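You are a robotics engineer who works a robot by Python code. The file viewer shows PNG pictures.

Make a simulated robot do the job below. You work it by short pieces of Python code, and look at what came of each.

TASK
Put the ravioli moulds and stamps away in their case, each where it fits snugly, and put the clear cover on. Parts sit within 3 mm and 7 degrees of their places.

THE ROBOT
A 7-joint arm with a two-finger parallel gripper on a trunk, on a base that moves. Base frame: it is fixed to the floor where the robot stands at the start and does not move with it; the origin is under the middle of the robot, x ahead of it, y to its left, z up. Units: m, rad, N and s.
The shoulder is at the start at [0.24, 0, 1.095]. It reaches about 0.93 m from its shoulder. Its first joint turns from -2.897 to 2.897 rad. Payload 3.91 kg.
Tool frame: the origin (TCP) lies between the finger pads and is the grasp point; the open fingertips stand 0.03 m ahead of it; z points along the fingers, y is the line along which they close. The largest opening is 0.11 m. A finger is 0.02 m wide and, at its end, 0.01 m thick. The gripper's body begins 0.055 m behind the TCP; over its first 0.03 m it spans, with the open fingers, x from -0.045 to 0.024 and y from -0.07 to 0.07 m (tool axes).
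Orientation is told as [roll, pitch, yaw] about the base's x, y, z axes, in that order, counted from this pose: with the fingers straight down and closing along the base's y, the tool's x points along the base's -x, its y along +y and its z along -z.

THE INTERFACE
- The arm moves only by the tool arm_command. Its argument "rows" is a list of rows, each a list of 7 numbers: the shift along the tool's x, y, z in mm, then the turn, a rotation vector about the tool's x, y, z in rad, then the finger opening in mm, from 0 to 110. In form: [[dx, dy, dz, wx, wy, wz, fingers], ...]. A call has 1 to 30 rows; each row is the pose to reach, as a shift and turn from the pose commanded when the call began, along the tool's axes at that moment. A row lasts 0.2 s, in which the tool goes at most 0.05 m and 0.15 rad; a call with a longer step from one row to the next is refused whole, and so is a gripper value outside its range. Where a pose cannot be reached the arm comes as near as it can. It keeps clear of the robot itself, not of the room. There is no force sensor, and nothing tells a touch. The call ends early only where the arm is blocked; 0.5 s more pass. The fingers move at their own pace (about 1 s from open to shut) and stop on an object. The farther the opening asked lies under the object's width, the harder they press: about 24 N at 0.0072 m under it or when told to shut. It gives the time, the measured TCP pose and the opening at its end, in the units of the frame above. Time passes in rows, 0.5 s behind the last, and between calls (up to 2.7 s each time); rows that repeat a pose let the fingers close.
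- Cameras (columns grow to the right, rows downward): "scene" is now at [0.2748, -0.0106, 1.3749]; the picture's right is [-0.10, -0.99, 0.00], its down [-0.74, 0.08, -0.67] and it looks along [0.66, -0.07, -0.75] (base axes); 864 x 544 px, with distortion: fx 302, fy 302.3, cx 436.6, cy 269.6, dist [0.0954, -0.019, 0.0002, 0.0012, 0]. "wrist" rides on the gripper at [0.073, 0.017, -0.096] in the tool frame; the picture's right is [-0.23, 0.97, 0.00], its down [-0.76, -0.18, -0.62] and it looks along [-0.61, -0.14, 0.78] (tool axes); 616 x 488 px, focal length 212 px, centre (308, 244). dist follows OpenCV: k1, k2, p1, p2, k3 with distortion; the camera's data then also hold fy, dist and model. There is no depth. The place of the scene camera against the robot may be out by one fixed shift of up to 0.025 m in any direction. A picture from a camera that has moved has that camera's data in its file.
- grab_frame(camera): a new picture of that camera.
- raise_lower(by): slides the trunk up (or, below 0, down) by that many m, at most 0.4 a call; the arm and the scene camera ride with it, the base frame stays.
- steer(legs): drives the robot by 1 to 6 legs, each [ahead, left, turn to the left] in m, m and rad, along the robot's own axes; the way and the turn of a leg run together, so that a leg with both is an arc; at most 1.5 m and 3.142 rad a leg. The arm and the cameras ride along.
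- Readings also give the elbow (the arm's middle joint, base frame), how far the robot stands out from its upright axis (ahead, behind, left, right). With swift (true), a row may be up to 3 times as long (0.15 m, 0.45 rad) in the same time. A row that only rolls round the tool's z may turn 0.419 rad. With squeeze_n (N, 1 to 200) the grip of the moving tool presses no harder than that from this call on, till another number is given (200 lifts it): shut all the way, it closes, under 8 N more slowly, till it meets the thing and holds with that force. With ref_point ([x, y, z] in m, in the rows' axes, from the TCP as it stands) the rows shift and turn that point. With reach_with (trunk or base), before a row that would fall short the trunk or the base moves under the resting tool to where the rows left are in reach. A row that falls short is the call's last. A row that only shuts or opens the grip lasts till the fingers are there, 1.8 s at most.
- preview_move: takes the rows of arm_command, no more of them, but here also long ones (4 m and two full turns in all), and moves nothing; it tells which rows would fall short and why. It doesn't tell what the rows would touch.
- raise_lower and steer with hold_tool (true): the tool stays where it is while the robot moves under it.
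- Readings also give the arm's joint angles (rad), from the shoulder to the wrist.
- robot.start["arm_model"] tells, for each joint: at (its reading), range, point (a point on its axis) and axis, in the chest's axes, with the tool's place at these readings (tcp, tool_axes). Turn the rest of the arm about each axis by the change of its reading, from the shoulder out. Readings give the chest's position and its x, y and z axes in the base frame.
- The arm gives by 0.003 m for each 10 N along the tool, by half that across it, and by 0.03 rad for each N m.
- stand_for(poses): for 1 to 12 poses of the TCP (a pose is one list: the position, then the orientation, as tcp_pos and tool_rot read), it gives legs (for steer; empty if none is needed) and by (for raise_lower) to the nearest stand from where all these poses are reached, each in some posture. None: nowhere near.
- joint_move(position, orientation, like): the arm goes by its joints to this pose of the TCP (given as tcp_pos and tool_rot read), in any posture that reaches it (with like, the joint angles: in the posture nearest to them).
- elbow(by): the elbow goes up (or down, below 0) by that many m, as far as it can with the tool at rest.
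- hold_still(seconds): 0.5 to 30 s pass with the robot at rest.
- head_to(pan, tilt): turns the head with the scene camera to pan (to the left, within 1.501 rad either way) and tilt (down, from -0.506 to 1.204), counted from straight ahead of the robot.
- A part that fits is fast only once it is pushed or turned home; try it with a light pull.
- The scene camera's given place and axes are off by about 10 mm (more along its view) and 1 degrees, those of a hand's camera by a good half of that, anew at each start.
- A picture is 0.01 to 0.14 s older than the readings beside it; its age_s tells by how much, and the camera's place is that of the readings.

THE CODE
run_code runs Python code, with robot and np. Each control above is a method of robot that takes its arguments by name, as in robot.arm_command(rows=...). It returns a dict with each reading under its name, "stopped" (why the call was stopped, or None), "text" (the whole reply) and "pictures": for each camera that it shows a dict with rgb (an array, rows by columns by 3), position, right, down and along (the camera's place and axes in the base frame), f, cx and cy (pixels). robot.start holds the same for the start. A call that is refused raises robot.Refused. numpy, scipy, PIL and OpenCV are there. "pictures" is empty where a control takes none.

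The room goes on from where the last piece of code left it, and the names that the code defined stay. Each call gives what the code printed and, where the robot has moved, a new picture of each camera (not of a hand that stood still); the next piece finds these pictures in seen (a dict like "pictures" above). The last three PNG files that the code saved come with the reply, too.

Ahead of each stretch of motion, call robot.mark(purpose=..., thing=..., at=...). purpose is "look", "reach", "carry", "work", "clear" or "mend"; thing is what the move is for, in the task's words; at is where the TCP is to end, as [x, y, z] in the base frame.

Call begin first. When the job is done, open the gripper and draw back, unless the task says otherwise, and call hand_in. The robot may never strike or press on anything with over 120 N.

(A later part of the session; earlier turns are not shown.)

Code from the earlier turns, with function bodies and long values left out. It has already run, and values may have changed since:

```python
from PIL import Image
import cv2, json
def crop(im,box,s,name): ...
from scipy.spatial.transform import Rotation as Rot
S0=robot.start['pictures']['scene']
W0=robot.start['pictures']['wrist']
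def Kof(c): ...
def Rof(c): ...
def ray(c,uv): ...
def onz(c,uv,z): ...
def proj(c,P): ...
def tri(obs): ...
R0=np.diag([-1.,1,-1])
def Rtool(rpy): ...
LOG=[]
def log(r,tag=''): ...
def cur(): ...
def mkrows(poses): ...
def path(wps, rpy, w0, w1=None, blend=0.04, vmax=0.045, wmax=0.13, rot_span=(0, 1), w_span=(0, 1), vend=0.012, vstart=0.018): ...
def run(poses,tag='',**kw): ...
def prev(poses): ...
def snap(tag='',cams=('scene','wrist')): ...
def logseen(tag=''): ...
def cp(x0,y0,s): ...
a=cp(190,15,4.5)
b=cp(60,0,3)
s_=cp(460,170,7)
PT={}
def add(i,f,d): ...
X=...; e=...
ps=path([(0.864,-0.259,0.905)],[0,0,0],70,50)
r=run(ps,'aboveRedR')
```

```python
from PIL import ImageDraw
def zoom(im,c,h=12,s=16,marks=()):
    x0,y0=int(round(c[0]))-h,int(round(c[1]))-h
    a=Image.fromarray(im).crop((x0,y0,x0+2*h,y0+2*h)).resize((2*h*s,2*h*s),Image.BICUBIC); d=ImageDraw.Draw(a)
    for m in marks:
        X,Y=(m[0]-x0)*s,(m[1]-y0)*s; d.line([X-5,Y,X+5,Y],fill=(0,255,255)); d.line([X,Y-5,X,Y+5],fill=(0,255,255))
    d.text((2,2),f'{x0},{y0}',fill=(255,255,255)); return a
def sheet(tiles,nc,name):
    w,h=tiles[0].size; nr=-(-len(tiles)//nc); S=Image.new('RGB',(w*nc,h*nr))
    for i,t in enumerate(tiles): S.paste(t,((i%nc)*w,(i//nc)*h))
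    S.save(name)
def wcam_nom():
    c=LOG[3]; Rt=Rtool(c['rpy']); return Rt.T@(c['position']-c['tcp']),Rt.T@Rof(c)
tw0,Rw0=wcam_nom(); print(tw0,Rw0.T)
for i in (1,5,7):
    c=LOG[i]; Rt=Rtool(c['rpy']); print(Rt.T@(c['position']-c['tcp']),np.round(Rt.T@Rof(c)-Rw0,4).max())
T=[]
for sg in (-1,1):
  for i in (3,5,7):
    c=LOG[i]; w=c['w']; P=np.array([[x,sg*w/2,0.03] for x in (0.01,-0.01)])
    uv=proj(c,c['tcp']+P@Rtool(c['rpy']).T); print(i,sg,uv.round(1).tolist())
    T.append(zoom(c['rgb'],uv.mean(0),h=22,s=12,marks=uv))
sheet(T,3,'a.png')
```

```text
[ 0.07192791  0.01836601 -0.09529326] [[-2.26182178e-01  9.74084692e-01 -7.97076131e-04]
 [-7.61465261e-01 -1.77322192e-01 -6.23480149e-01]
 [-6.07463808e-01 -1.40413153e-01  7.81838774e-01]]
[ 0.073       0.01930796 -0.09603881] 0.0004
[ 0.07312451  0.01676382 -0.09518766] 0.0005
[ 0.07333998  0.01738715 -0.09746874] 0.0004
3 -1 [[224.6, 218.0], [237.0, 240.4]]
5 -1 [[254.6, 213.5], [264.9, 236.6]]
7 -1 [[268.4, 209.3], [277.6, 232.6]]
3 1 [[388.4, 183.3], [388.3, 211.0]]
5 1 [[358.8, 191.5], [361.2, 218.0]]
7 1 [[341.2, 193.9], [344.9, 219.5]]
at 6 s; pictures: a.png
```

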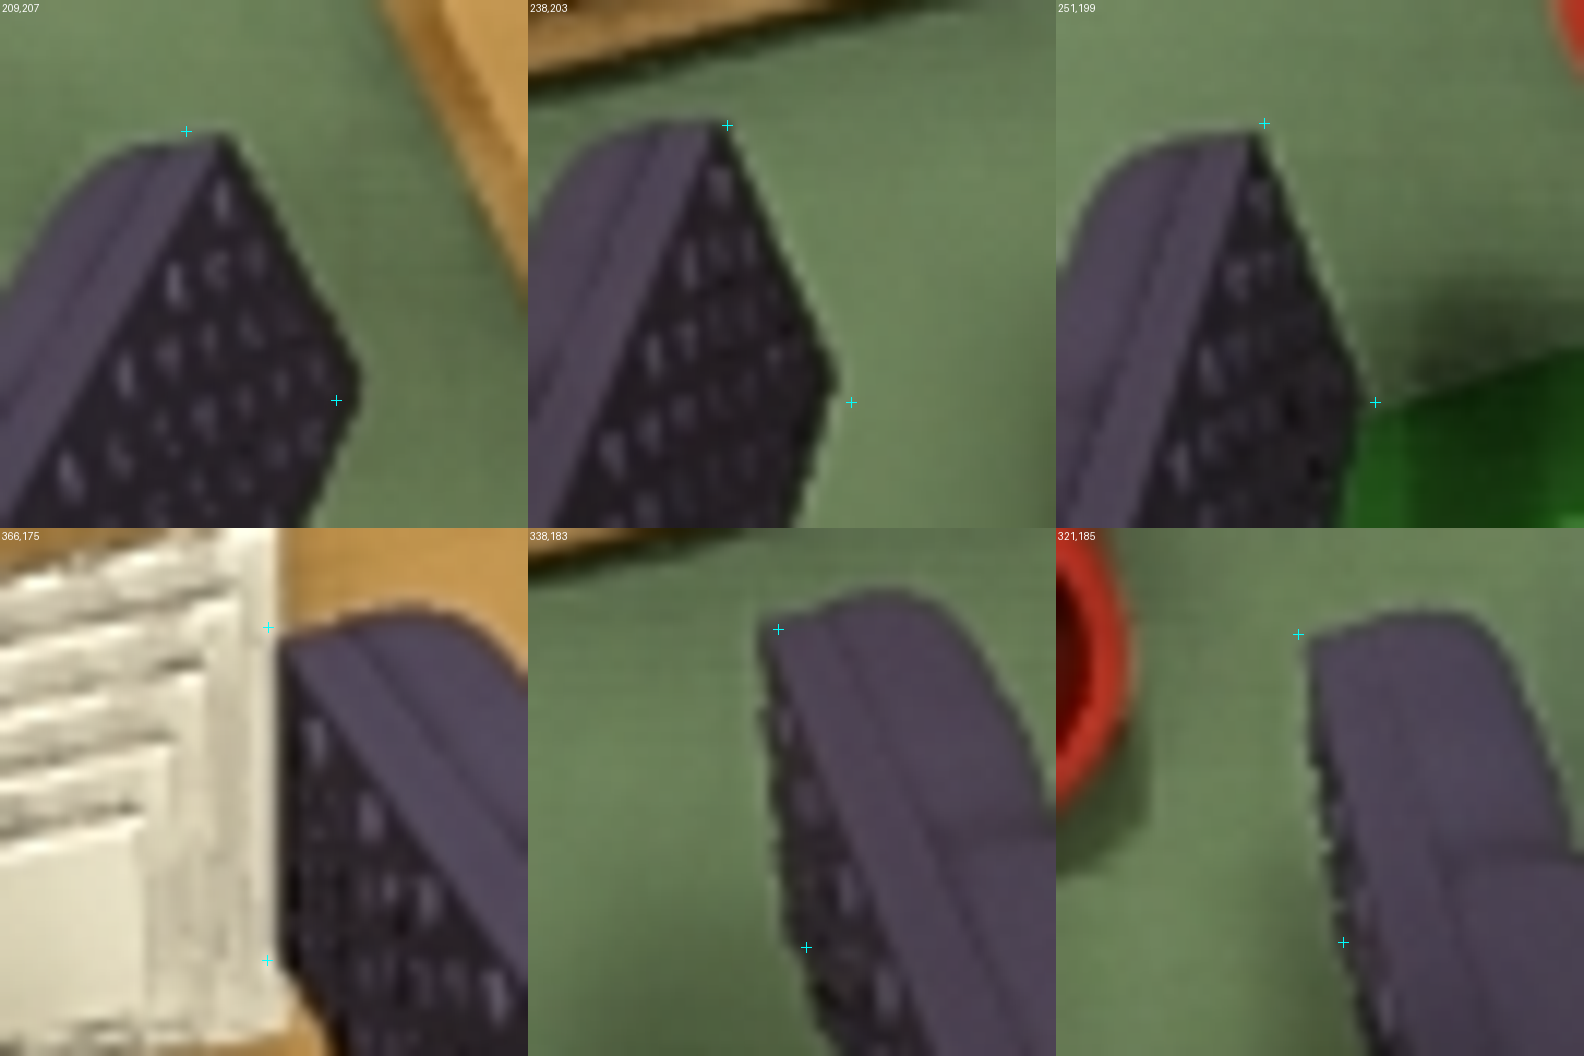

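```python
print(r['text'])
AM=robot.start['arm_model']
def fk(q,chest):
    R=np.eye(3);t=np.zeros(3)
    for a0,p,ax,qq in zip(AM['at'],AM['point'],AM['axis'],q):
        Rj=Rot.from_rotvec(np.array(ax)/np.linalg.norm(ax)*(qq-a0)).as_matrix(); p=np.array(p)
        t=R@(p-Rj@p)+t; R=R@Rj
    return R@np.array(AM['tcp'])+t+np.array(chest), R@np.array(AM['tool_axes']).T
for q in ([0.628, 1.874, 1.391, 1.525, 1.271, 1.756, 0.934],[0.002, 1.721, 1.428, 1.461, 1.435, 1.726, 1.658],[-0.056, 1.649, 1.504, 1.21, 1.52, 1.662, 1.986],r['joint angles']):
    p,R=fk(q,[0.14,0,1.095]); print(p.round(4),Rot.from_matrix(R@R0).as_euler('xyz').round(4))
add(7,b,dict(cBL=(1180,150),qBR=(190,258),qBL=(470,162),bT1=(1008,592),bT2=(1240,625),bT3=(1114,795),bB1=(983,550),bB2=(1195,587),oB1=(1500,241),oB2=(1408,484),oT1=(1617,248),oT2=(1490,518),yB1=(240,779),yB2=(404,859),yT1=(193,827),gB2=(717,682),gT3=(772,840),gT4=(634,872),red=(749,588)))
add(5,b,dict(bT1=(1150,700),bT2=(1311,720),bB1=(1127,664),bB2=(1272,685),oB1=(1490,486),oB2=(1431,622),oT1=(1562,510),oT2=(1490,657),gB2=(912,750)))
add(3,a,dict(red=(990,1112),oB1=(1538,905),oB2=(1483,1032),oT2=(1540,1074)))
add(2,s_,dict(red=(364,372),yB1=(897,299),yB2=(736,220),yT1=(916,247),gB2=(387,342),gT3=(331,207),gT4=(479,184)))
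sa=cp(160,150,3.5)
add(2,sa,dict(bT1=(1136,243),bT2=(1039,233),bT3=(1152,194),bB1=(1132,276),bB2=(1040,262),oB1=(984,333),oT1=(985,303),oT2=(975,257)))
from scipy.optimize import least_squares
FING=[(3,-1,1,(209+224/12,207+132/12)),(3,-1,-1,(209+363/12,207+380/12)),(5,-1,1,(238+(718-528)/12,203+120/12)),(5,-1,-1,(238+(838-528)/12,203+380/12)),(7,-1,1,(251+(1255-1056)/12,199+130/12)),
 (3,1,1,(366+278/12,175+(640-528)/12)),(5,1,1,(338+(757-528)/12,183+(622-528)/12)),(7,1,1,(321+(1307-1056)/12,185+(640-528)/12))]
def mkcam(c,pos,R):
    d={k:c[k] for k in ('f','cx','cy','fy','dist') if k in c}; d.update(position=pos,right=R[:,0],down=R[:,1],along=R[:,2]); return d
twm=np.array([0.0729,0.0178,-0.096])
def BA(use='cam',sp=0.001):
    ims=sorted({i for o in PT.values() for i in o if LOG[i]['cam']=='wrist'})
    keys=[k for k,o in PT.items() if len(o)>=2 and any(LOG[i]['cam']=='wrist' for i in o)]
    X0=np.array([tri([(LOG[i],uv) for i,uv in PT[k].items() if LOG[i]['cam']=='wrist' or sum(LOG[j]['cam']=='wrist' for j in PT[k])<2])[0] for k in keys])
    def cams(x):
        tw=twm+x[0:3]; Rw=Rw0@Rot.from_rotvec(x[3:6]).as_matrix(); C={}
        C[2]=mkcam(S0,S0['position']+x[6:9],Rof(S0)@Rot.from_rotvec(x[9:12]).as_matrix())
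        for n,i in enumerate(ims):
            c=LOG[i]; Rt=Rof(c)@Rw0.T; p=c['tcp'] if use=='tcp' else c['position']-Rt@twm
            d=x[15+6*n:21+6*n]; Rt=Rot.from_rotvec(d[3:]).as_matrix()@Rt
            C[i]=mkcam(c,p+d[:3]+Rt@tw,Rt@Rw)
        return tw,Rw,C
    n0=15+6*len(ims)
    def res(x):
        tw,Rw,C=cams(x); X=x[n0:].reshape(-1,3); o=[]
        for i in C:
            idx=[n for n,k in enumerate(keys) if i in PT[k]]
            o.append(((proj(C[i],X[idx])-np.array([PT[keys[n]][i] for n in idx]))/0.4).ravel())
        ct=mkcam(W0,tw,Rw)
        for i,sg,sx,uv in FING: o.append((proj(ct,[sx*(0.01+x[12]),sg*(LOG[i]['w']/2+x[13]),0.03+x[14]])[0]-uv)/0.3)
        o+= [x[0:3]/0.005,x[3:6]/0.01,x[6:9]/0.015,x[9:12]/0.02,x[12:15]/0.0007]
        for n in range(len(ims)): o+=[x[15+6*n:18+6*n]/sp,x[18+6*n:21+6*n]/0.002]
        return np.concatenate(o)
    s=least_squares(res,np.r_[np.zeros(n0),X0.ravel()],loss='soft_l1',x_scale=0.001)
    x=s.x; print(use,'cost',s.cost,len(s.fun)-len(x)); print('w',(x[:6]*1000).round(1),'s',(x[6:12]*1000).round(1),'f',(x[12:15]*1000).round(2))
    for n,i in enumerate(ims): print(i,(x[15+6*n:21+6*n]*1000).round(1))
    return dict(zip(keys,x[n0:].reshape(-1,3))),cams(x)
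XX,(tw,Rw,CC)=BA('cam'); XX2,_=BA('tcp')
for k in XX: print(k,(XX[k]*1000).round(1),(XX2[k]*1000).round(1))
```

```text
time: 6.1
tcp_pos: [0.8645, -0.2583, 0.9083]
tool_rot: [0.003, -0.003, 0.004]
gripper_width: 0.0498
joint angles: [-0.068, 1.593, 1.555, 0.923, 1.567, 1.597, 2.281]
elbow: [0.6016, -0.0095, 1.1048]
joints allow a turn about the tool's z of: [0.698, -5.236]
trunk travel left (down, up): [-0.61, 0.072]
robot x, y, heading: [-0.0018, 0.0032, -0.002]
stands out: [0.915, 0.34, 0.34, 0.34]
chest position: [0.1402, 0.0005, 1.0946]
chest axes: [[1.0, 0.0, 0.0], [0.0, 1.0, -0.0001], [0.0, 0.0001, 1.0]]
head pan, tilt: [-0.101, 0.841]
[ 0.3137 -0.5317  1.0801] [-0.0001 -0.0003 -0.001 ]
[ 0.6606 -0.3864  1.0098] [-0.0016  0.0001 -0.0009]
[ 0.7757 -0.3291  0.9546] [ 0.0009  0.0013 -0.0034]
[ 0.8648 -0.2585  0.9082] [ 0.0032 -0.0032  0.0054]
cam cost 74.51195789205566 116
w [ 1.4  0.6 -2.6 -3.  -3.8 -2. ] s [  2.2  -4.  -21.9  -1.5 -17.6  -1.4] f [-0.34  0.73  0.02]
3 [-0.   0.2 -0.1 -1.9  0.7  0.3]
5 [-0.2 -0.2  0.6  1.7 -0.5 -1.1]
7 [ 0.3 -0.1 -0.4  0.2 -0.2  0.8]
tcp cost 74.84490596082142 116
w [ 1.   0.8 -2.7 -0.5 -5.3 -2.7] s [ -0.1  -0.7 -18.1  -4.5 -16.4  -2.1] f [-0.35  0.73  0.02]
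3 [ 0.   0.6  0.1 -1.9  0.7  0.4]
5 [-0.5 -1.  -0.2  1.2 -0.3 -1.2]
7 [ 0.5  0.2  0.2  0.4 -0.2  0.8]
cFR [ 607.4 -503.2  828.9] [ 606.2 -504.7  827.6]
cFL [ 599.8 -154.1  827.8] [ 598.7 -152.6  826.1]
cBL [ 798.6 -150.   829.3] [ 799.3 -148.6  827. ]
cBR [ 803.2 -496.8  832.5] [ 803.8 -498.3  830.6]
uFR [ 615.8 -491.   840.9] [ 614.7 -492.4  839.7]
uFL [ 609.7 -164.1  834.5] [ 608.7 -162.7  832.8]
sFR [ 633.8 -468.5  845.9] [ 632.9 -469.8  844.7]
sFL [ 632.2 -428.2  844.8] [ 631.3 -429.1  843.5]
sBL [ 673.2 -426.8  846.1] [ 672.7 -427.6  844.7]
sBR [ 673.7 -466.5  846.8] [ 673.1 -467.7  845.5]
hFR [ 629.9 -381.   845.4] [ 629.1 -381.5  844.1]
hFL [ 630.  -356.1  843.4] [ 629.2 -356.4  842. ]
hL [ 651.8 -343.4  844.8] [ 651.1 -343.6  843.3]
hBL [ 672.9 -354.7  846.3] [ 672.4 -355.   844.8]
hBR [ 673.6 -380.   846.1] [ 673.1 -380.5  844.7]
hR [ 651.8 -394.4  843.6] [ 651.1 -395.   842.2]
tR [ 632.8 -237.7  843. ] [ 632.  -237.   841.4]
tL [ 631.5 -180.7  845.4] [ 630.8 -179.5  843.7]
tB [ 680.6 -208.1  846.6] [ 680.2 -207.1  844.9]
pFR [ 724.6 -335.7  864.7] [ 724.7 -335.8  863.1]
pFL [ 724.8 -312.1  863.4] [ 724.9 -312.   861.8]
pBL [ 748.  -312.5  864.2] [ 748.3 -312.3  862.5]
pBR [ 748.9 -335.6  863.9] [ 749.2 -335.7  862.2]
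qFR [ 705.7 -356.7  842.1] [ 705.5 -357.   840.4]
qFL [ 704.3 -292.3  841.8] [ 704.1 -292.   840. ]
qBR [ 770.  -354.7  843.2] [ 770.4 -355.   841.2]
mR [ 716.9 -469.2  843.2] [ 716.8 -470.5  841.7]
mL [ 715.3 -395.   842.8] [ 715.2 -395.6  841.1]
cone [ 734.5 -218.6  868.4] [ 734.7 -217.6  866.7]
qBL [ 769.  -291.   841.7] [ 769.5 -290.7  839.7]
bT1 [ 884.3 -187.4  845.9] [ 885.7 -186.3  843.6]
bT2 [ 912.3 -119.3  842.9] [ 914.  -117.6  840.3]
bT3 [ 888.7 -191.   920.7] [ 890.4 -189.8  919. ]
bB1 [ 882.1 -186.9  822. ] [ 883.4 -185.8  819.5]
bB2 [ 911.9 -119.4  818.2] [ 913.5 -117.7  815.4]
oB1 [832.6 -69.7 820.6] [833.5 -67.6 818. ]
oB2 [888.7 -69.2 822.5] [890.1 -67.1 819.8]
oT1 [833.  -70.  846.6] [834.  -67.8 844.2]
oT2 [890.1 -67.3 846.6] [891.6 -65.1 844.1]
yB1 [ 916.3 -479.6  819.2] [ 917.9 -481.2  816.6]
yB2 [ 970.4 -436.3  824.2] [ 972.5 -437.4  821.5]
yT1 [ 912.3 -474.3  849.6] [ 914.  -475.8  847.3]
gB2 [ 912.  -279.   820.6] [ 913.6 -278.7  818.1]
gT3 [ 984.1 -273.5  833.8] [ 986.2 -273.1  831.1]
gT4 [ 979.2 -329.7  843.8] [ 981.2 -329.7  841.4]
red [ 867.9 -257.3  844.4] [ 869.2 -256.7  842.2]
at 6 s; pictures: none, as the robot has not moved
```

```python
def ortho(c,im,xr,yr,z,res=0.0002):
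    xs=np.arange(xr[1],xr[0],-res); ys=np.arange(yr[1],yr[0],-res)
    X,Y=np.meshgrid(xs,ys,indexing='ij'); P=np.c_[X.ravel(),Y.ravel(),np.full(X.size,z)]
    uv=projf(c,P).reshape(*X.shape,2).astype(np.float32)-0.5
    return cv2.remap(im,uv[...,0],uv[...,1],cv2.INTER_CUBIC)
def projf(c,P):
    R=c['R'] if 'R' in c else Rof(c)
    q=(np.asarray(P,float).reshape(-1,3)-c['position'])@R; z=np.maximum(q[:,2],1e-3); x=q[:,0]/z;y=q[:,1]/z
    if 'dist' in c:
        k1,k2,p1,p2,k3=c['dist']; r2=x*x+y*y; f=1+k1*r2+k2*r2*r2
        x,y=x*f+2*p1*x*y+p2*(r2+2*x*x),y*f+p1*(r2+2*y*y)+2*p2*x*y
    return np.c_[c['f']*x+c['cx'],c.get('fy',c['f'])*y+c['cy']]
Image.fromarray(ortho(CC[3],LOG[3]['rgb'],(0.585,0.82),(-0.52,-0.135),0.841,0.00023)).save('a.png')
Image.fromarray(ortho(CC[5],LOG[5]['rgb'],(0.61,0.82),(-0.52,-0.135),0.841,0.00023)).save('b.png')
crop(LOG[7]['rgb'],(0,0,240,130),7,'c.png')
```

```text
at 6 s; pictures: a.png, b.png, c.png
```

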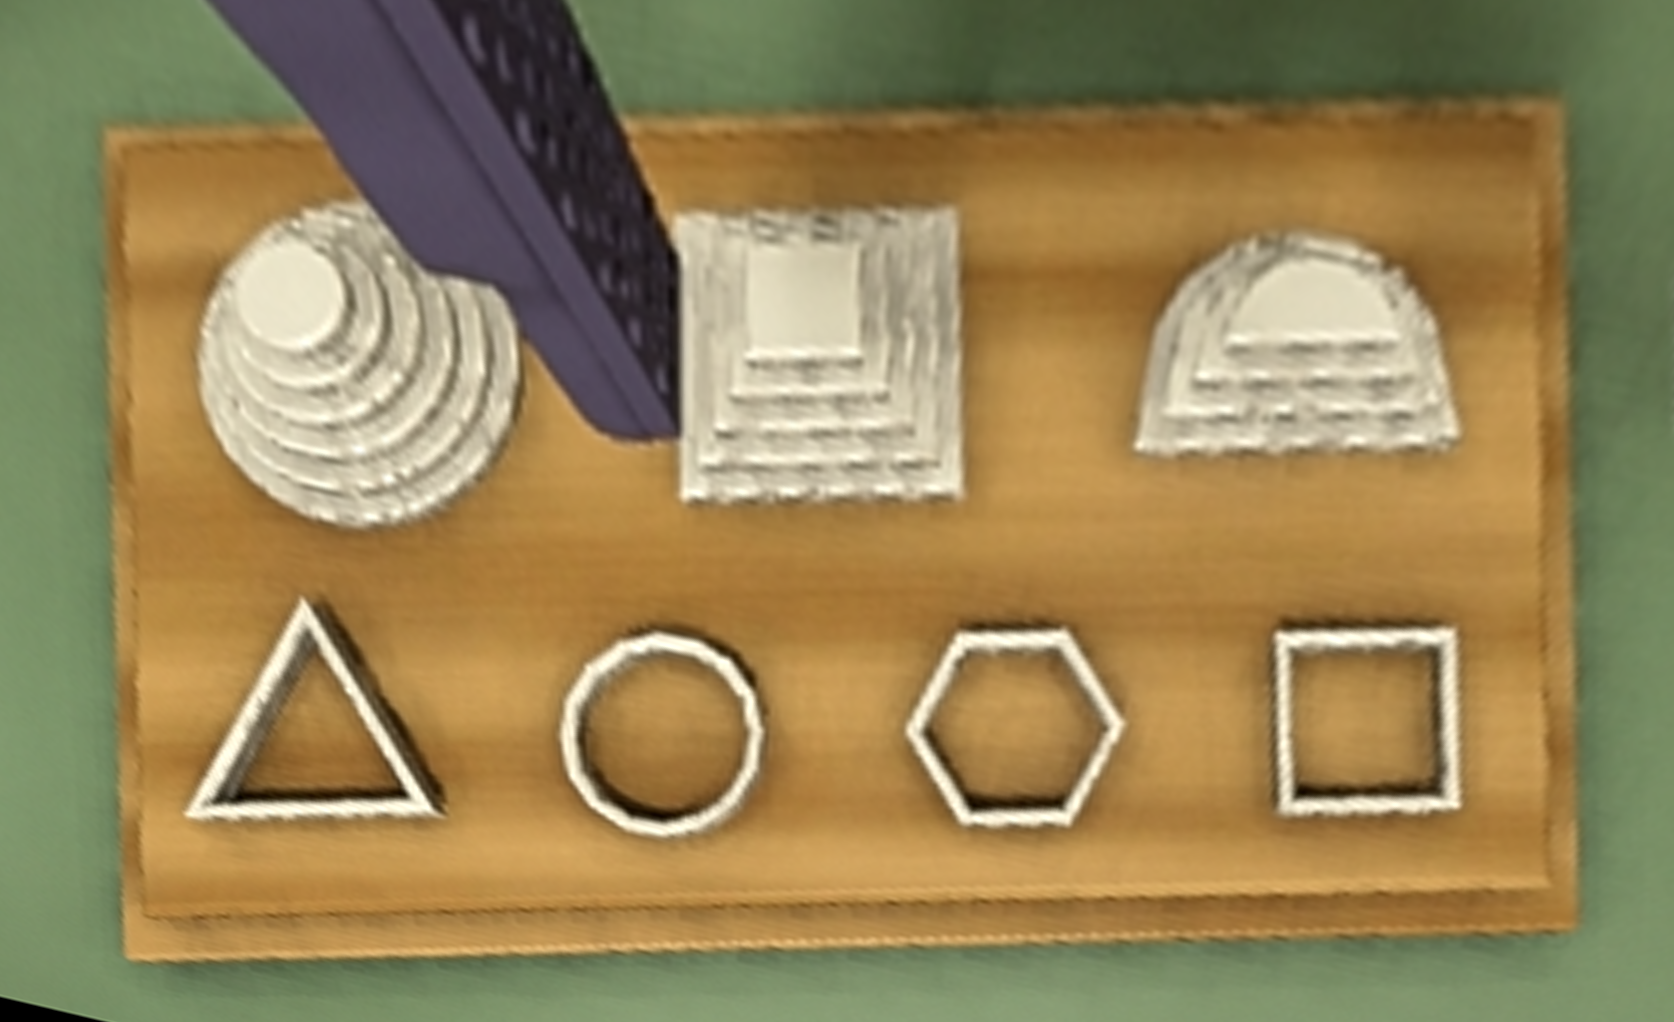

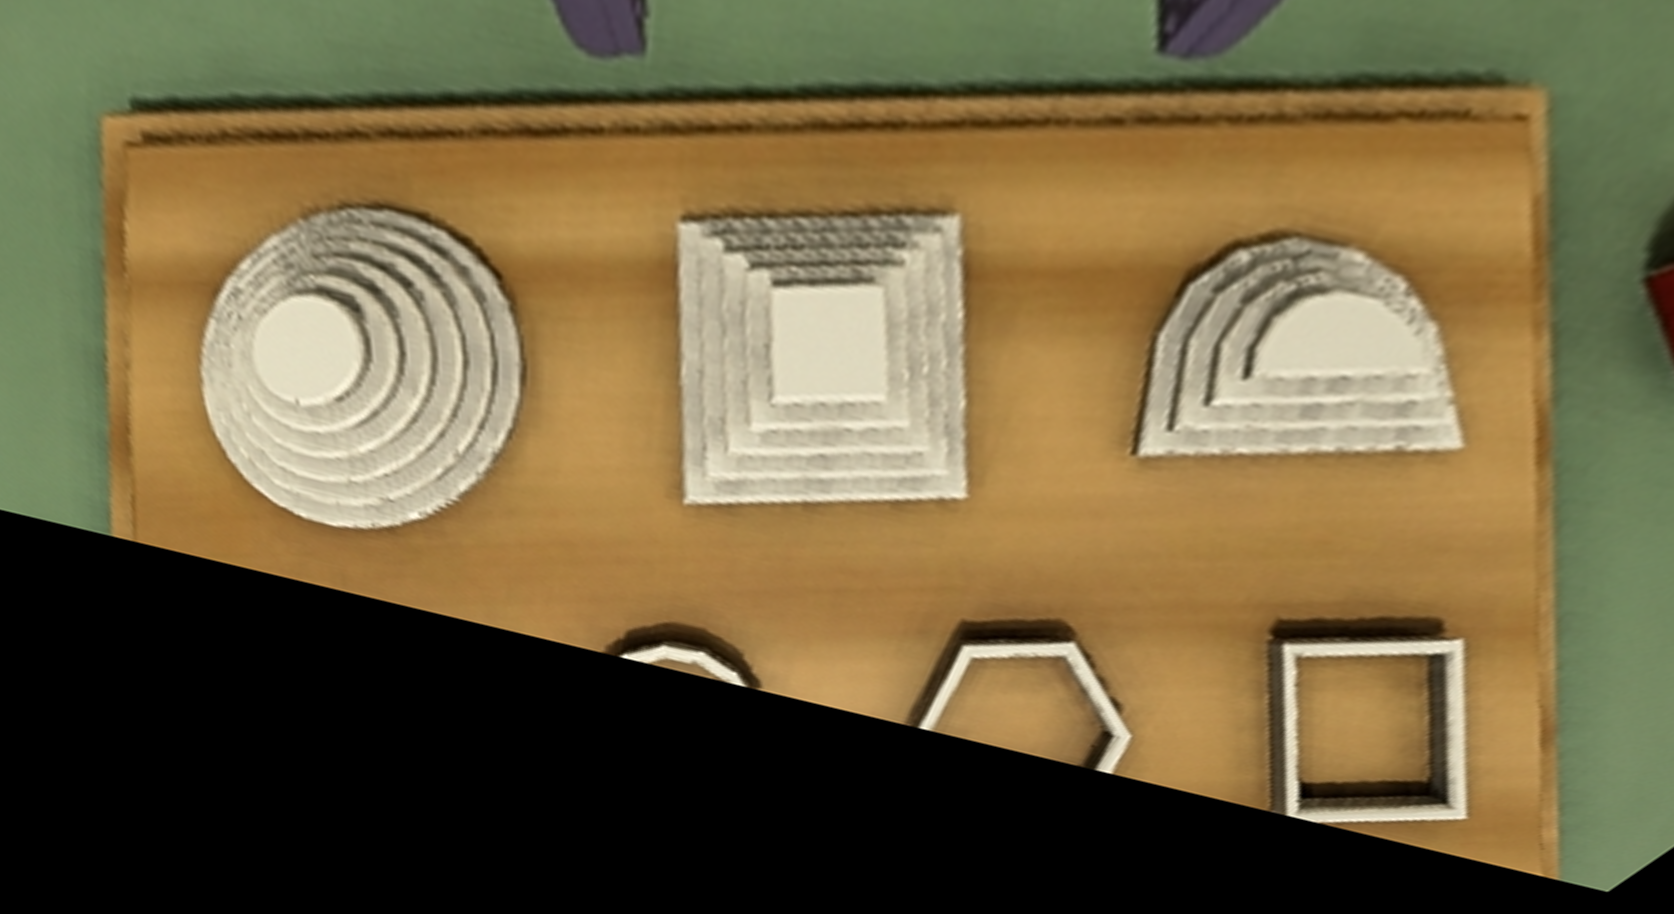

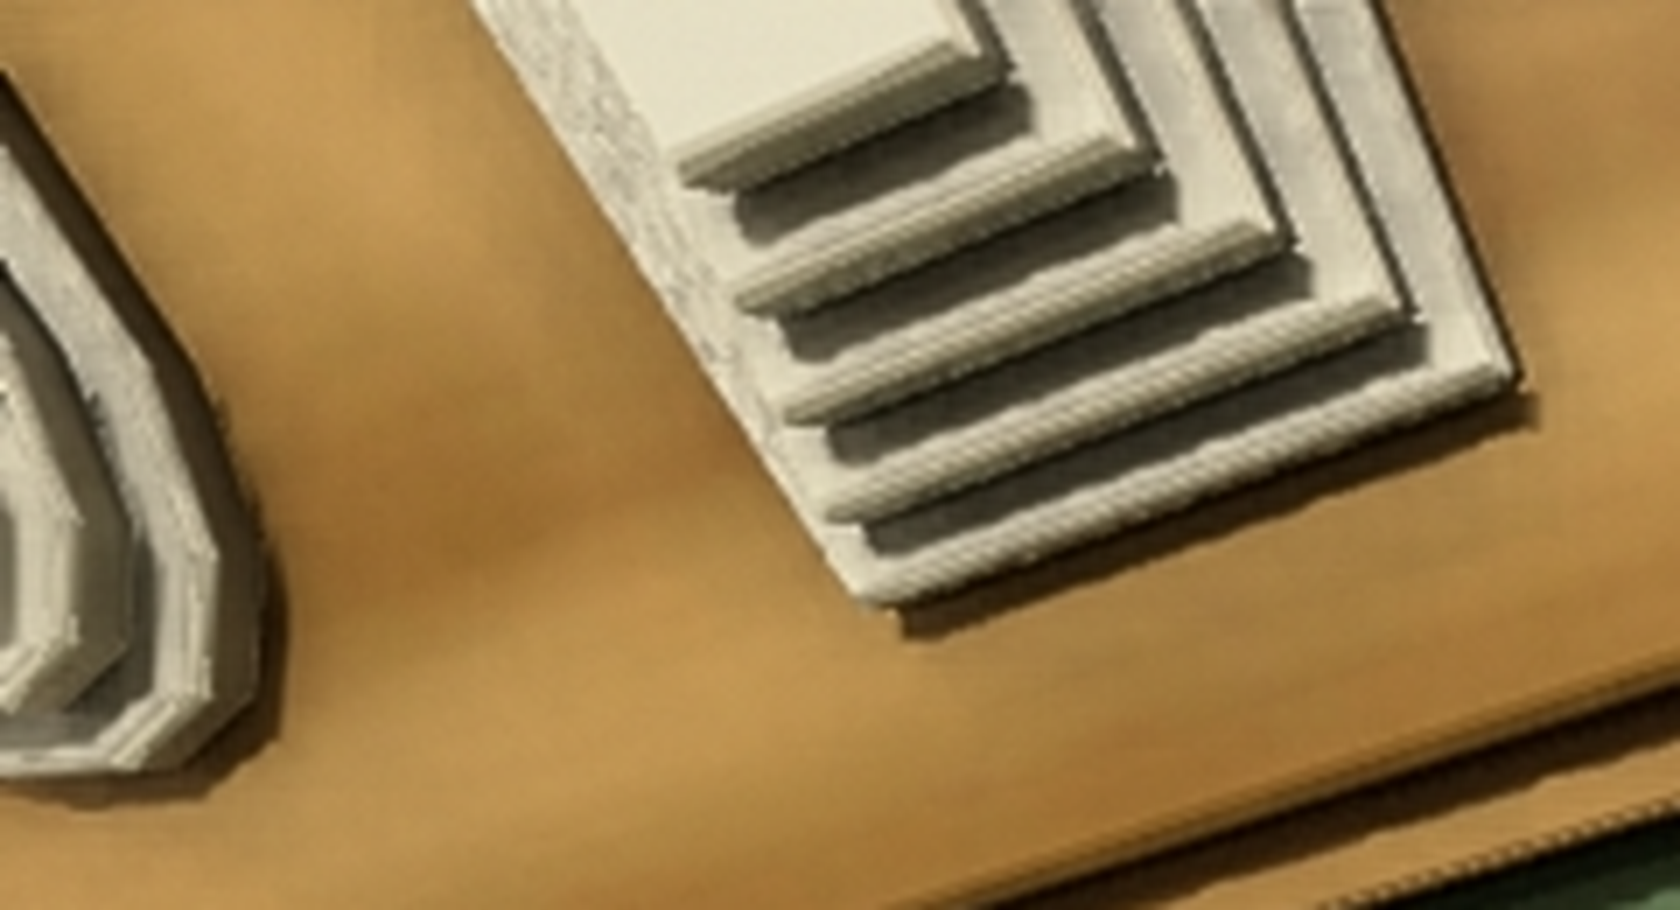

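```python
im7=LOG[7]['rgb'].astype(float); im5=LOG[5]['rgb'].astype(float); im3=LOG[3]['rgb'].astype(float); im1=LOG[1]['rgb'].astype(float)
def sm(im,X,Y): 
    v=im[int(Y)-1:int(Y)+1,int(X)-1:int(X)+1].reshape(-1,3).mean(0); return v.round(),(v/v.sum()).round(2)
for n,im,uv in [('table',im7,b(1100,400)),('table sh',im7,b(1620,40)),('table sh2',im7,b(1000,218)),('table hole',im7,b(1070,680)),('wood',im7,b(600,150)),('wood d',im7,b(120,200)),('wood sh',im7,b(340,226)),('wood sh2',im7,b(1000,150)),('white',im7,b(150,15)),('whitesh',im7,b(170,85)),('finger',im7,b(950,750)),('pad',im7,b(600,760)),('body',im7,b(800,880)),
 ('red',im7,b(750,525)),('red in',im7,b(750,610)),('orange',im7,b(1500,350)),('orange in',im7,b(1600,380)),('yel',im7,b(290,830)),('yel in',im7,b(260,880)),('green',im7,b(690,710)),('green in',im7,b(690,840)),('blue',im7,b(1080,585)),('blue in',im7,b(1160,690)),('purple',im7,b(1610,800)),('brass',im5,b(1620,250)),('brass side',im5,b(1560,260)),('handle',im3,(588,184))]:
    print(n,*sm(im,*uv))
print(LOG[7]['rgb'][196,288:332].tolist())
g=robot.grab_frame(camera='wrist')['pictures']['wrist']['rgb'].astype(float); print(np.abs(g-im7).mean())
```

```text
table [122. 145. 104.] [0.33 0.39 0.28]
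table sh [52. 61. 37.] [0.35 0.4  0.25]
table sh2 [12. 14.  6.] [0.39 0.43 0.18]
table hole [77. 96. 70.] [0.32 0.39 0.29]
wood [192. 150.  86.] [0.45 0.35 0.2 ]
wood d [153. 109.  53.] [0.49 0.35 0.17]
wood sh [44. 30. 11.] [0.51 0.36 0.13]
wood sh2 [19.  7.  0.] [0.72 0.28 0.  ]
white [228. 222. 196.] [0.35 0.34 0.3 ]
whitesh [62. 56. 40.] [0.39 0.36 0.25]
finger [62. 54. 68.] [0.34 0.29 0.37]
pad [39. 34. 42.] [0.34 0.3  0.36]
body [24. 22. 16.] [0.39 0.35 0.26]
red [133.  38.  22.] [0.69 0.19 0.11]
red in [84. 11.  6.] [0.84 0.11 0.06]
orange [104.  47.   8.] [0.66 0.3  0.05]
orange in [49. 18.  4.] [0.69 0.25 0.06]
yel [125. 102.  11.] [0.53 0.43 0.05]
yel in [83. 59.  2.] [0.58 0.41 0.01]
green [17. 47. 10.] [0.23 0.63 0.14]
green in [ 9. 32.  6.] [0.19 0.68 0.13]
blue [ 34.  68. 105.] [0.17 0.33 0.51]
blue in [14. 36. 70.] [0.11 0.3  0.58]
purple [58. 30. 67.] [0.37 0.2  0.43]
brass [81. 45.  2.] [0.63 0.35 0.02]
brass side [66. 56.  5.] [0.52 0.44 0.04]
handle [151. 108.  78.] [0.45 0.32 0.23]
[[96, 117, 81], [95, 114, 79], [101, 112, 78], [125, 107, 76], [151, 81, 55], [168, 54, 33], [169, 51, 36], [101, 13, 3], [52, 0, 0], [40, 3, 0], [36, 3, 1], [36, 2, 1], [39, 2, 1], [41, 1, 0], [47, 3, 0], [56, 8, 5], [58, 10, 6], [61, 14, 9], [61, 15, 9], [60, 19, 11], [58, 21, 11], [60, 24, 14], [62, 24, 14], [62, 22, 12], [66, 22, 12], [69, 20, 10], [73, 17, 9], [75, 13, 6], [76, 11, 5], [78, 12, 7], [78, 14, 8], [75, 12, 6], [74, 13, 7], [76, 16, 7], [80, 13, 2], [106, 14, 1], [171, 51, 35], [171, 49, 31], [144, 61, 39], [131, 104, 76], [99, 107, 75], [93, 111, 76], [96, 116, 80], [100, 119, 83]]
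10.208425369029877
at 6 s; pictures: none, as the robot has not moved
```

```python
from scipy.ndimage import map_coordinates
PROTO=dict(table=[(.33,.39,.28),(.35,.40,.25),(.32,.40,.28)],wood=[(.45,.35,.2),(.49,.35,.17),(.51,.35,.14),(.47,.35,.18)],white=[(.35,.345,.305),(.375,.355,.27)],finger=[(.335,.295,.37),(.34,.31,.35)],
 red=[(.69,.19,.11),(.82,.11,.06),(.63,.22,.15)],orange=[(.66,.30,.05),(.69,.25,.06),(.60,.31,.09)],yellow=[(.53,.43,.05),(.57,.41,.02),(.50,.42,.08)],green=[(.23,.63,.14),(.19,.68,.13),(.24,.56,.20)],blue=[(.17,.33,.51),(.11,.3,.58),(.2,.34,.46)],purple=[(.37,.2,.43),(.39,.14,.47)])
PN=[k for k,v in PROTO.items() for _ in v]; PV=np.array([p for v in PROTO.values() for p in v]); PNa=np.array(PN)
def classify(col):
    ch=(col+1)/(col+1).sum(-1,keepdims=True); return PNa[np.argmin(((ch[...,None,:]-PV)**2).sum(-1),-1)]
def samp(im,uv):
    return np.stack([map_coordinates(im[...,k],[uv[...,1]-.5,uv[...,0]-.5],order=1,mode='nearest') for k in range(3)],-1)
def measure(c,uv,n,inside,outside,L=3.0,gap=1.6):
    im=c.setdefault('f32',c['rgb'].astype(np.float32)); H,W=im.shape[:2]
    st=0.2; ts=np.arange(-L-gap-.61,L+gap+.61,st); tg=np.c_[-n[:,1],n[:,0]]
    pr=sum(samp(im,uv[:,None]+ts[None,:,None]*n[:,None]+k*tg[:,None]) for k in (-.8,0,.8))/3
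    cl=classify(pr); g=int(round(gap/st)); h=3
    if inside=='bright':
        mn=pr.min(-1); ins=(cl=='white')&(mn>0.62*np.percentile(im.min(-1)[:250],99.5)); out=~ins&np.isin(cl,outside)
    else: ins=np.isin(cl,inside); out=np.isin(cl,outside)
    grad=np.zeros(pr.shape[:2]); grad[:,h:-h]=np.linalg.norm(pr[:,2*h:]-pr[:,:-2*h],axis=-1)
    ok=np.zeros(pr.shape[:2],bool); ok[:,g:-g]=ins[:,:-2*g]&out[:,2*g:]; ok&=(np.abs(ts)<=L)[None]
    sc=np.where(ok,grad,0); j=sc.argmax(1); N=np.arange(len(uv)); good=sc[N,j]>10
    j=np.clip(j,g,len(ts)-g-1)
    ci=pr[N,j-g]; co=pr[N,j+g]; d=ci-co
    idx=j[:,None]+np.arange(-g,g+1)[None]; al=np.clip(((pr[N[:,None],idx]-co[:,None])*d[:,None]).sum(-1)/((d*d).sum(-1)[:,None]+1e-6),0,1)
    t=ts[j]-g*st+(al[:,1:]+al[:,:-1]).sum(1)/2*st
    good&=np.abs(t-ts[j])<0.8
    q=uv+t[:,None]*n; good&=(q[:,0]>3)&(q[:,0]<W-3)&(q[:,1]>3)&(q[:,1]<H-3)
    if c['cam']=='wrist':
        good&=~occ(c,q)
    return q,good
def occ(c,q):
    if 'occ' not in c:
        m=np.zeros(c['rgb'].shape[:2],np.uint8)
        cv2.fillPoly(m,[np.array([(0,488),(100,370),(143,308),(180,300),(474,260),(500,255),(528,325),(616,440),(616,488)])],1)
        ct=dict(position=tw,R=Rw,f=211.5,cx=308,cy=244); w=c['w']/2
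        for sg in (-1,1):
            for (z0,z1,th) in ((0.03,0.008,0.0105),(0.010,-0.045,0.0155)):
                P=[(x,sg*(w+y),z) for x in (-.01,.01) for y in (0.0003,th) for z in (z0,z1)]
                cv2.fillConvexPoly(m,cv2.convexHull(np.round(projf(ct,P)-.5).astype(np.int32)),1)
        c['occ']=cv2.dilate(m,np.ones((5,5),np.uint8))
    H,W=c['occ'].shape
    return c['occ'][np.clip(q[:,1].astype(int),0,H-1),np.clip(q[:,0].astype(int),0,W-1)]>0
def polyn(angs,ds):
    # polygon from outward normal angles (ccw) and distances; vertex i begins edge i
    a0=np.roll(angs,1);d0=np.roll(ds,1);det=np.sin(angs-a0)
    return np.c_[(d0*np.sin(angs)-ds*np.sin(a0))/det,(ds*np.cos(a0)-d0*np.cos(angs))/det]
def poly(kind,d,e=None):
    if kind=='rect': return polyn(np.arange(4)*np.pi/2,np.array([d,e,d,e]))
    if kind=='half':   # flat side faces -x; e is half the depth of the core, d an offset; origin on the core's flat side
        an=np.r_[(np.arange(8)-3.5)*np.pi/8,np.pi]; return polyn(an,np.r_[np.full(8,e*np.cos(np.pi/16)+d),d])
    N,a0=dict(round=(32,0),square=(4,0),hex=(6,0),tri=(3,np.pi/3))[kind]
    return polyn(a0+np.arange(N)*2*np.pi/N,np.full(N,d))
def rz(a): c,s=np.cos(a),np.sin(a); return np.array([[c,-s,0],[s,c,0],[0,0,1.]])
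# a body is a function of the parameters: (polygon, z0, z1, R, t)
def bpts(body,ei,tt,lev):
    V,z0,z1,R,t=body; p=V[ei]*(1-tt[:,None])+V[(ei+1)%len(V)]*tt[:,None]
    return np.c_[p,z0+(z1-z0)*lev]@R.T+t
def sample(body,cam,mode,step=0.003):
    V,z0,z1,R,t=body; o=R.T@(cam['position']-t); E=np.roll(V,-1,0)-V; ln=np.linalg.norm(E,axis=1); nr=np.c_[E[:,1],-E[:,0]]/ln[:,None]
    face=((o[:2]-V)*nr).sum(1)>0; ei=[];tt=[];lev=[];vert=[]
    for i in range(len(V)):
        k=max(1,int(ln[i]/step)); m=0.0015/ln[i] if ln[i]>0.012 else 0
        for u in m+(1-2*m)*(np.arange(k)+.5)/k:
            ei.append(i);tt.append(u);vert.append(0)
            lev.append({'sil':0. if face[i] else 1.,'top':1.,'hole':1. if face[i] else 0.}[mode])
        if mode=='sil' and face[i]!=face[i-1] and z1-z0>0.012:
            for u in np.linspace(.15,.85,5): ei.append(i);tt.append(0.);lev.append(u);vert.append(1 if face[i] else -1)
    ei,tt,lev,vert=map(np.array,(ei,tt,lev,vert))
    P=bpts(body,ei,tt,lev); uv=projf(cam,P)
    T=np.where(vert[:,None]!=0,np.array([0,0,-1.])*vert[:,None],np.c_[E[ei]/ln[ei,None],np.zeros(len(ei))])@R.T
    d=projf(cam,P+T*1e-4)-uv; d/=np.linalg.norm(d,axis=1,keepdims=True)+1e-12
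    n=np.c_[-d[:,1],d[:,0]]
    if mode=='hole': n=-n
    front=((P-cam['position'])@cam['R'])[:,2]>0.03
    return ei[front],tt[front],lev[front],uv[front],n[front]
PAR={};SIG={};PRI={}
def par(k,v,s): PAR[k]=np.array(v,float,ndmin=1); PRI[k]=PAR[k].copy(); SIG[k]=np.ones_like(PAR[k])*s
par('w',np.zeros(6),[.005]*3+[.01]*3); par('s',np.zeros(6),[.015]*3+[.02]*3); par('fing',np.zeros(3),.0007)
PAR['w'][:]=np.array([1.2,.7,-2.6,-2,-4.5,-2.3])/1000; PAR['s'][:]=np.array([1,-2,-20,-3,-17,-2])/1000
def handeye(P): return twm+P['w'][:3],Rw0@Rot.from_rotvec(P['w'][3:]).as_matrix()
def toolpose(i,P):
    c=LOG[i]
    if 'Rt' not in c: c['Rt']=Rof(c)@Rw0.T; c['pt']=0.6*(c['position']-c['Rt']@twm)+0.4*c['tcp']
    d=P.get(('d',i),np.zeros(6)); return c['pt']+d[:3],Rot.from_rotvec(d[3:]).as_matrix()@c['Rt']
def camera(i,P):
    c=LOG[i]
    if c['cam']=='scene':
        R=Rof(c); return dict(position=c['position']+P['s'][:3],R=R@Rot.from_rotvec(P['s'][3:]).as_matrix(),f=c['f'],fy=c['fy'],cx=c['cx'],cy=c['cy'],dist=c['dist'])
    p,Rt=toolpose(i,P); t_,R_=handeye(P); return dict(position=p+Rt@t_,R=Rt@R_,f=c['f'],cx=c['cx'],cy=c['cy'])
par('zt',.821,.005); par('case',[.7025,-.3245,.018],[.005,.005,.02])
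par('plate',[.1,.174,.008],.004); par('zu',.016,.003) # lower plate half sizes, height; upper plate top above the table
par('hs',.0053,.001); par('hf',.007,.002)
par('coneB',[.0345,.1055,.037],.003); par('sqB',[.0345,0,.0325],.003); par('halfB',[.0285,-.1065,.015,.0185],.003)
par('fr',[-.0505,.1155,.0386,-.0435,-.1215,-.0555],.003); par('frs',[.0165,.023,.0225,.0205],.002)
PAR['fr'][3:5]=[-.043,-.1225]; PRI['fr']=PAR['fr'].copy()
def inCase(P,x,y):
    R=rz(P['case'][2]); return R,np.r_[P['case'][:2],P['zt'][0]]+R@np.array([x,y,0])
CH=0.0012
CASE={
 'plate':(lambda P:(poly('rect',*P['plate'][:2]),0,P['plate'][2],*inCase(P,0,0)),'sil',['wood'],['table'],0.008),
 'coneB':(lambda P:(poly('round',P['coneB'][2]),P['zu'][0],P['zu'][0]+P['hs'][0]-CH,*inCase(P,*P['coneB'][:2])),'sil',['white'],['wood'],0.003),
 'sqB':(lambda P:(poly('square',P['sqB'][2]),P['zu'][0],P['zu'][0]+P['hs'][0]-CH,*inCase(P,*P['sqB'][:2])),'sil',['white'],['wood'],0.003),
 'halfB':(lambda P:(poly('half',*P['halfB'][2:]),P['zu'][0],P['zu'][0]+P['hs'][0]-CH,*inCase(P,*P['halfB'][:2])),'sil',['white'],['wood'],0.003)}
def frame(k,kind):
    return (lambda P:(poly(kind,P['frs'][k])*(-1 if kind=='tri' else 1)*(-1 if kind=='tri' else 1),P['zu'][0],P['zu'][0]+P['hf'][0],*inCase(P,P['fr'][5] if k==0 else P['fr'][0],P['fr'][1+k])),'top','bright',['wood','white','orange','yellow'],0.003)
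for k,kind in enumerate(['tri','round','hex','square']): CASE['fr_'+kind]=frame(k,kind)
def collect(i,feats,L):
    cam=camera(i,PAR); out=[]
    for name,(fn,mode,ins,outs,step) in feats.items():
        ei,tt,lev,uv,n=sample(fn(PAR),cam,mode,step)
        if len(ei)==0: continue
        q,g=measure(LOG[i],uv,n,ins,outs,L)
        if g.sum(): out.append((name,fn,ei[g],tt[g],lev[g],q[g],n[g]))
    return out
def fit(obs,free,Ls=(4,2.5,1.5),extra=None,verbose=True,sig=0.45):
    for i in obs:
        if LOG[i]['cam']=='wrist' and ('d',i) not in PAR: par(('d',i),np.zeros(6),[.0008]*3+[.0018]*3)
    sizes=[len(PAR[k]) for k in free]; cut=np.cumsum(sizes)[:-1]; sg=np.concatenate([SIG[k] for k in free]); pri=np.concatenate([PRI[k] for k in free])
    for L in Ls:
        M={i:collect(i,f,L) for i,f in obs.items()}
        def res(x,split=False):
            P=dict(PAR); P.update(zip(free,np.split(pri+x*sg,cut))); o={}
            for i,ms in M.items():
                cam=camera(i,P)
                for name,fn,ei,tt,lev,q,n in ms: o[(i,name)]=((projf(cam,bpts(fn(P),ei,tt,lev))-q)*n).sum(1)
            if split: return o
            e=np.concatenate(list(o.values()))/sig if o else np.zeros(0)
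            e=np.sign(e)*np.sqrt(np.log1p(e*e))*0.7
            return np.r_[e,x,extra(P) if extra else []]
        s=least_squares(res,(np.concatenate([PAR[k] for k in free])-pri)/sg,diff_step=None,max_nfev=15)
        PAR.update(zip(free,np.split(pri+s.x*sg,cut)))
    o=res(s.x,True); sd=np.split(np.sqrt(np.diag(np.linalg.inv(s.jac.T@s.jac)))*sg,cut)
    if verbose:
        for i in obs: print(i,' '.join(f'{n}:{len(v)}/{np.median(np.abs(v)):.2f}' for (j,n),v in o.items() if j==i))
        for k,d in zip(free,sd): print(k,(PAR[k]*1000).round(1).tolist(),'+-',(d*1000).round(1).tolist())
    return M
def overlay(i,feats,M=None,box=None,s=3,name='a.png'):
    c=LOG[i]; box=box or (0,0,616,300); a=Image.fromarray(c['rgb']).crop(box); a=a.resize((int(a.width*s),int(a.height*s)),Image.BICUBIC); d=ImageDraw.Draw(a); cam=camera(i,PAR)
    for nm,(fn,mode,ins,outs,step) in feats.items():
        for u in sample(fn(PAR),cam,mode,step/2)[3]:
            X,Y=(u[0]-box[0])*s,(u[1]-box[1])*s; d.rectangle([X-.5,Y-.5,X+.5,Y+.5],fill=(0,255,255))
    for m in (M or {}).get(i,[]):
        for u in m[5]:
            X,Y=(u[0]-box[0])*s,(u[1]-box[1])*s; d.rectangle([X-1,Y-1,X+1,Y+1],fill=(255,0,255))
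    if name: a.save(name)
    return a
overlay(3,CASE,None,(190,15,550,275),4.5,'a.png'); overlay(5,CASE,None,name='b.png');
```

```text
at 6 s; pictures: a.png, b.png
```

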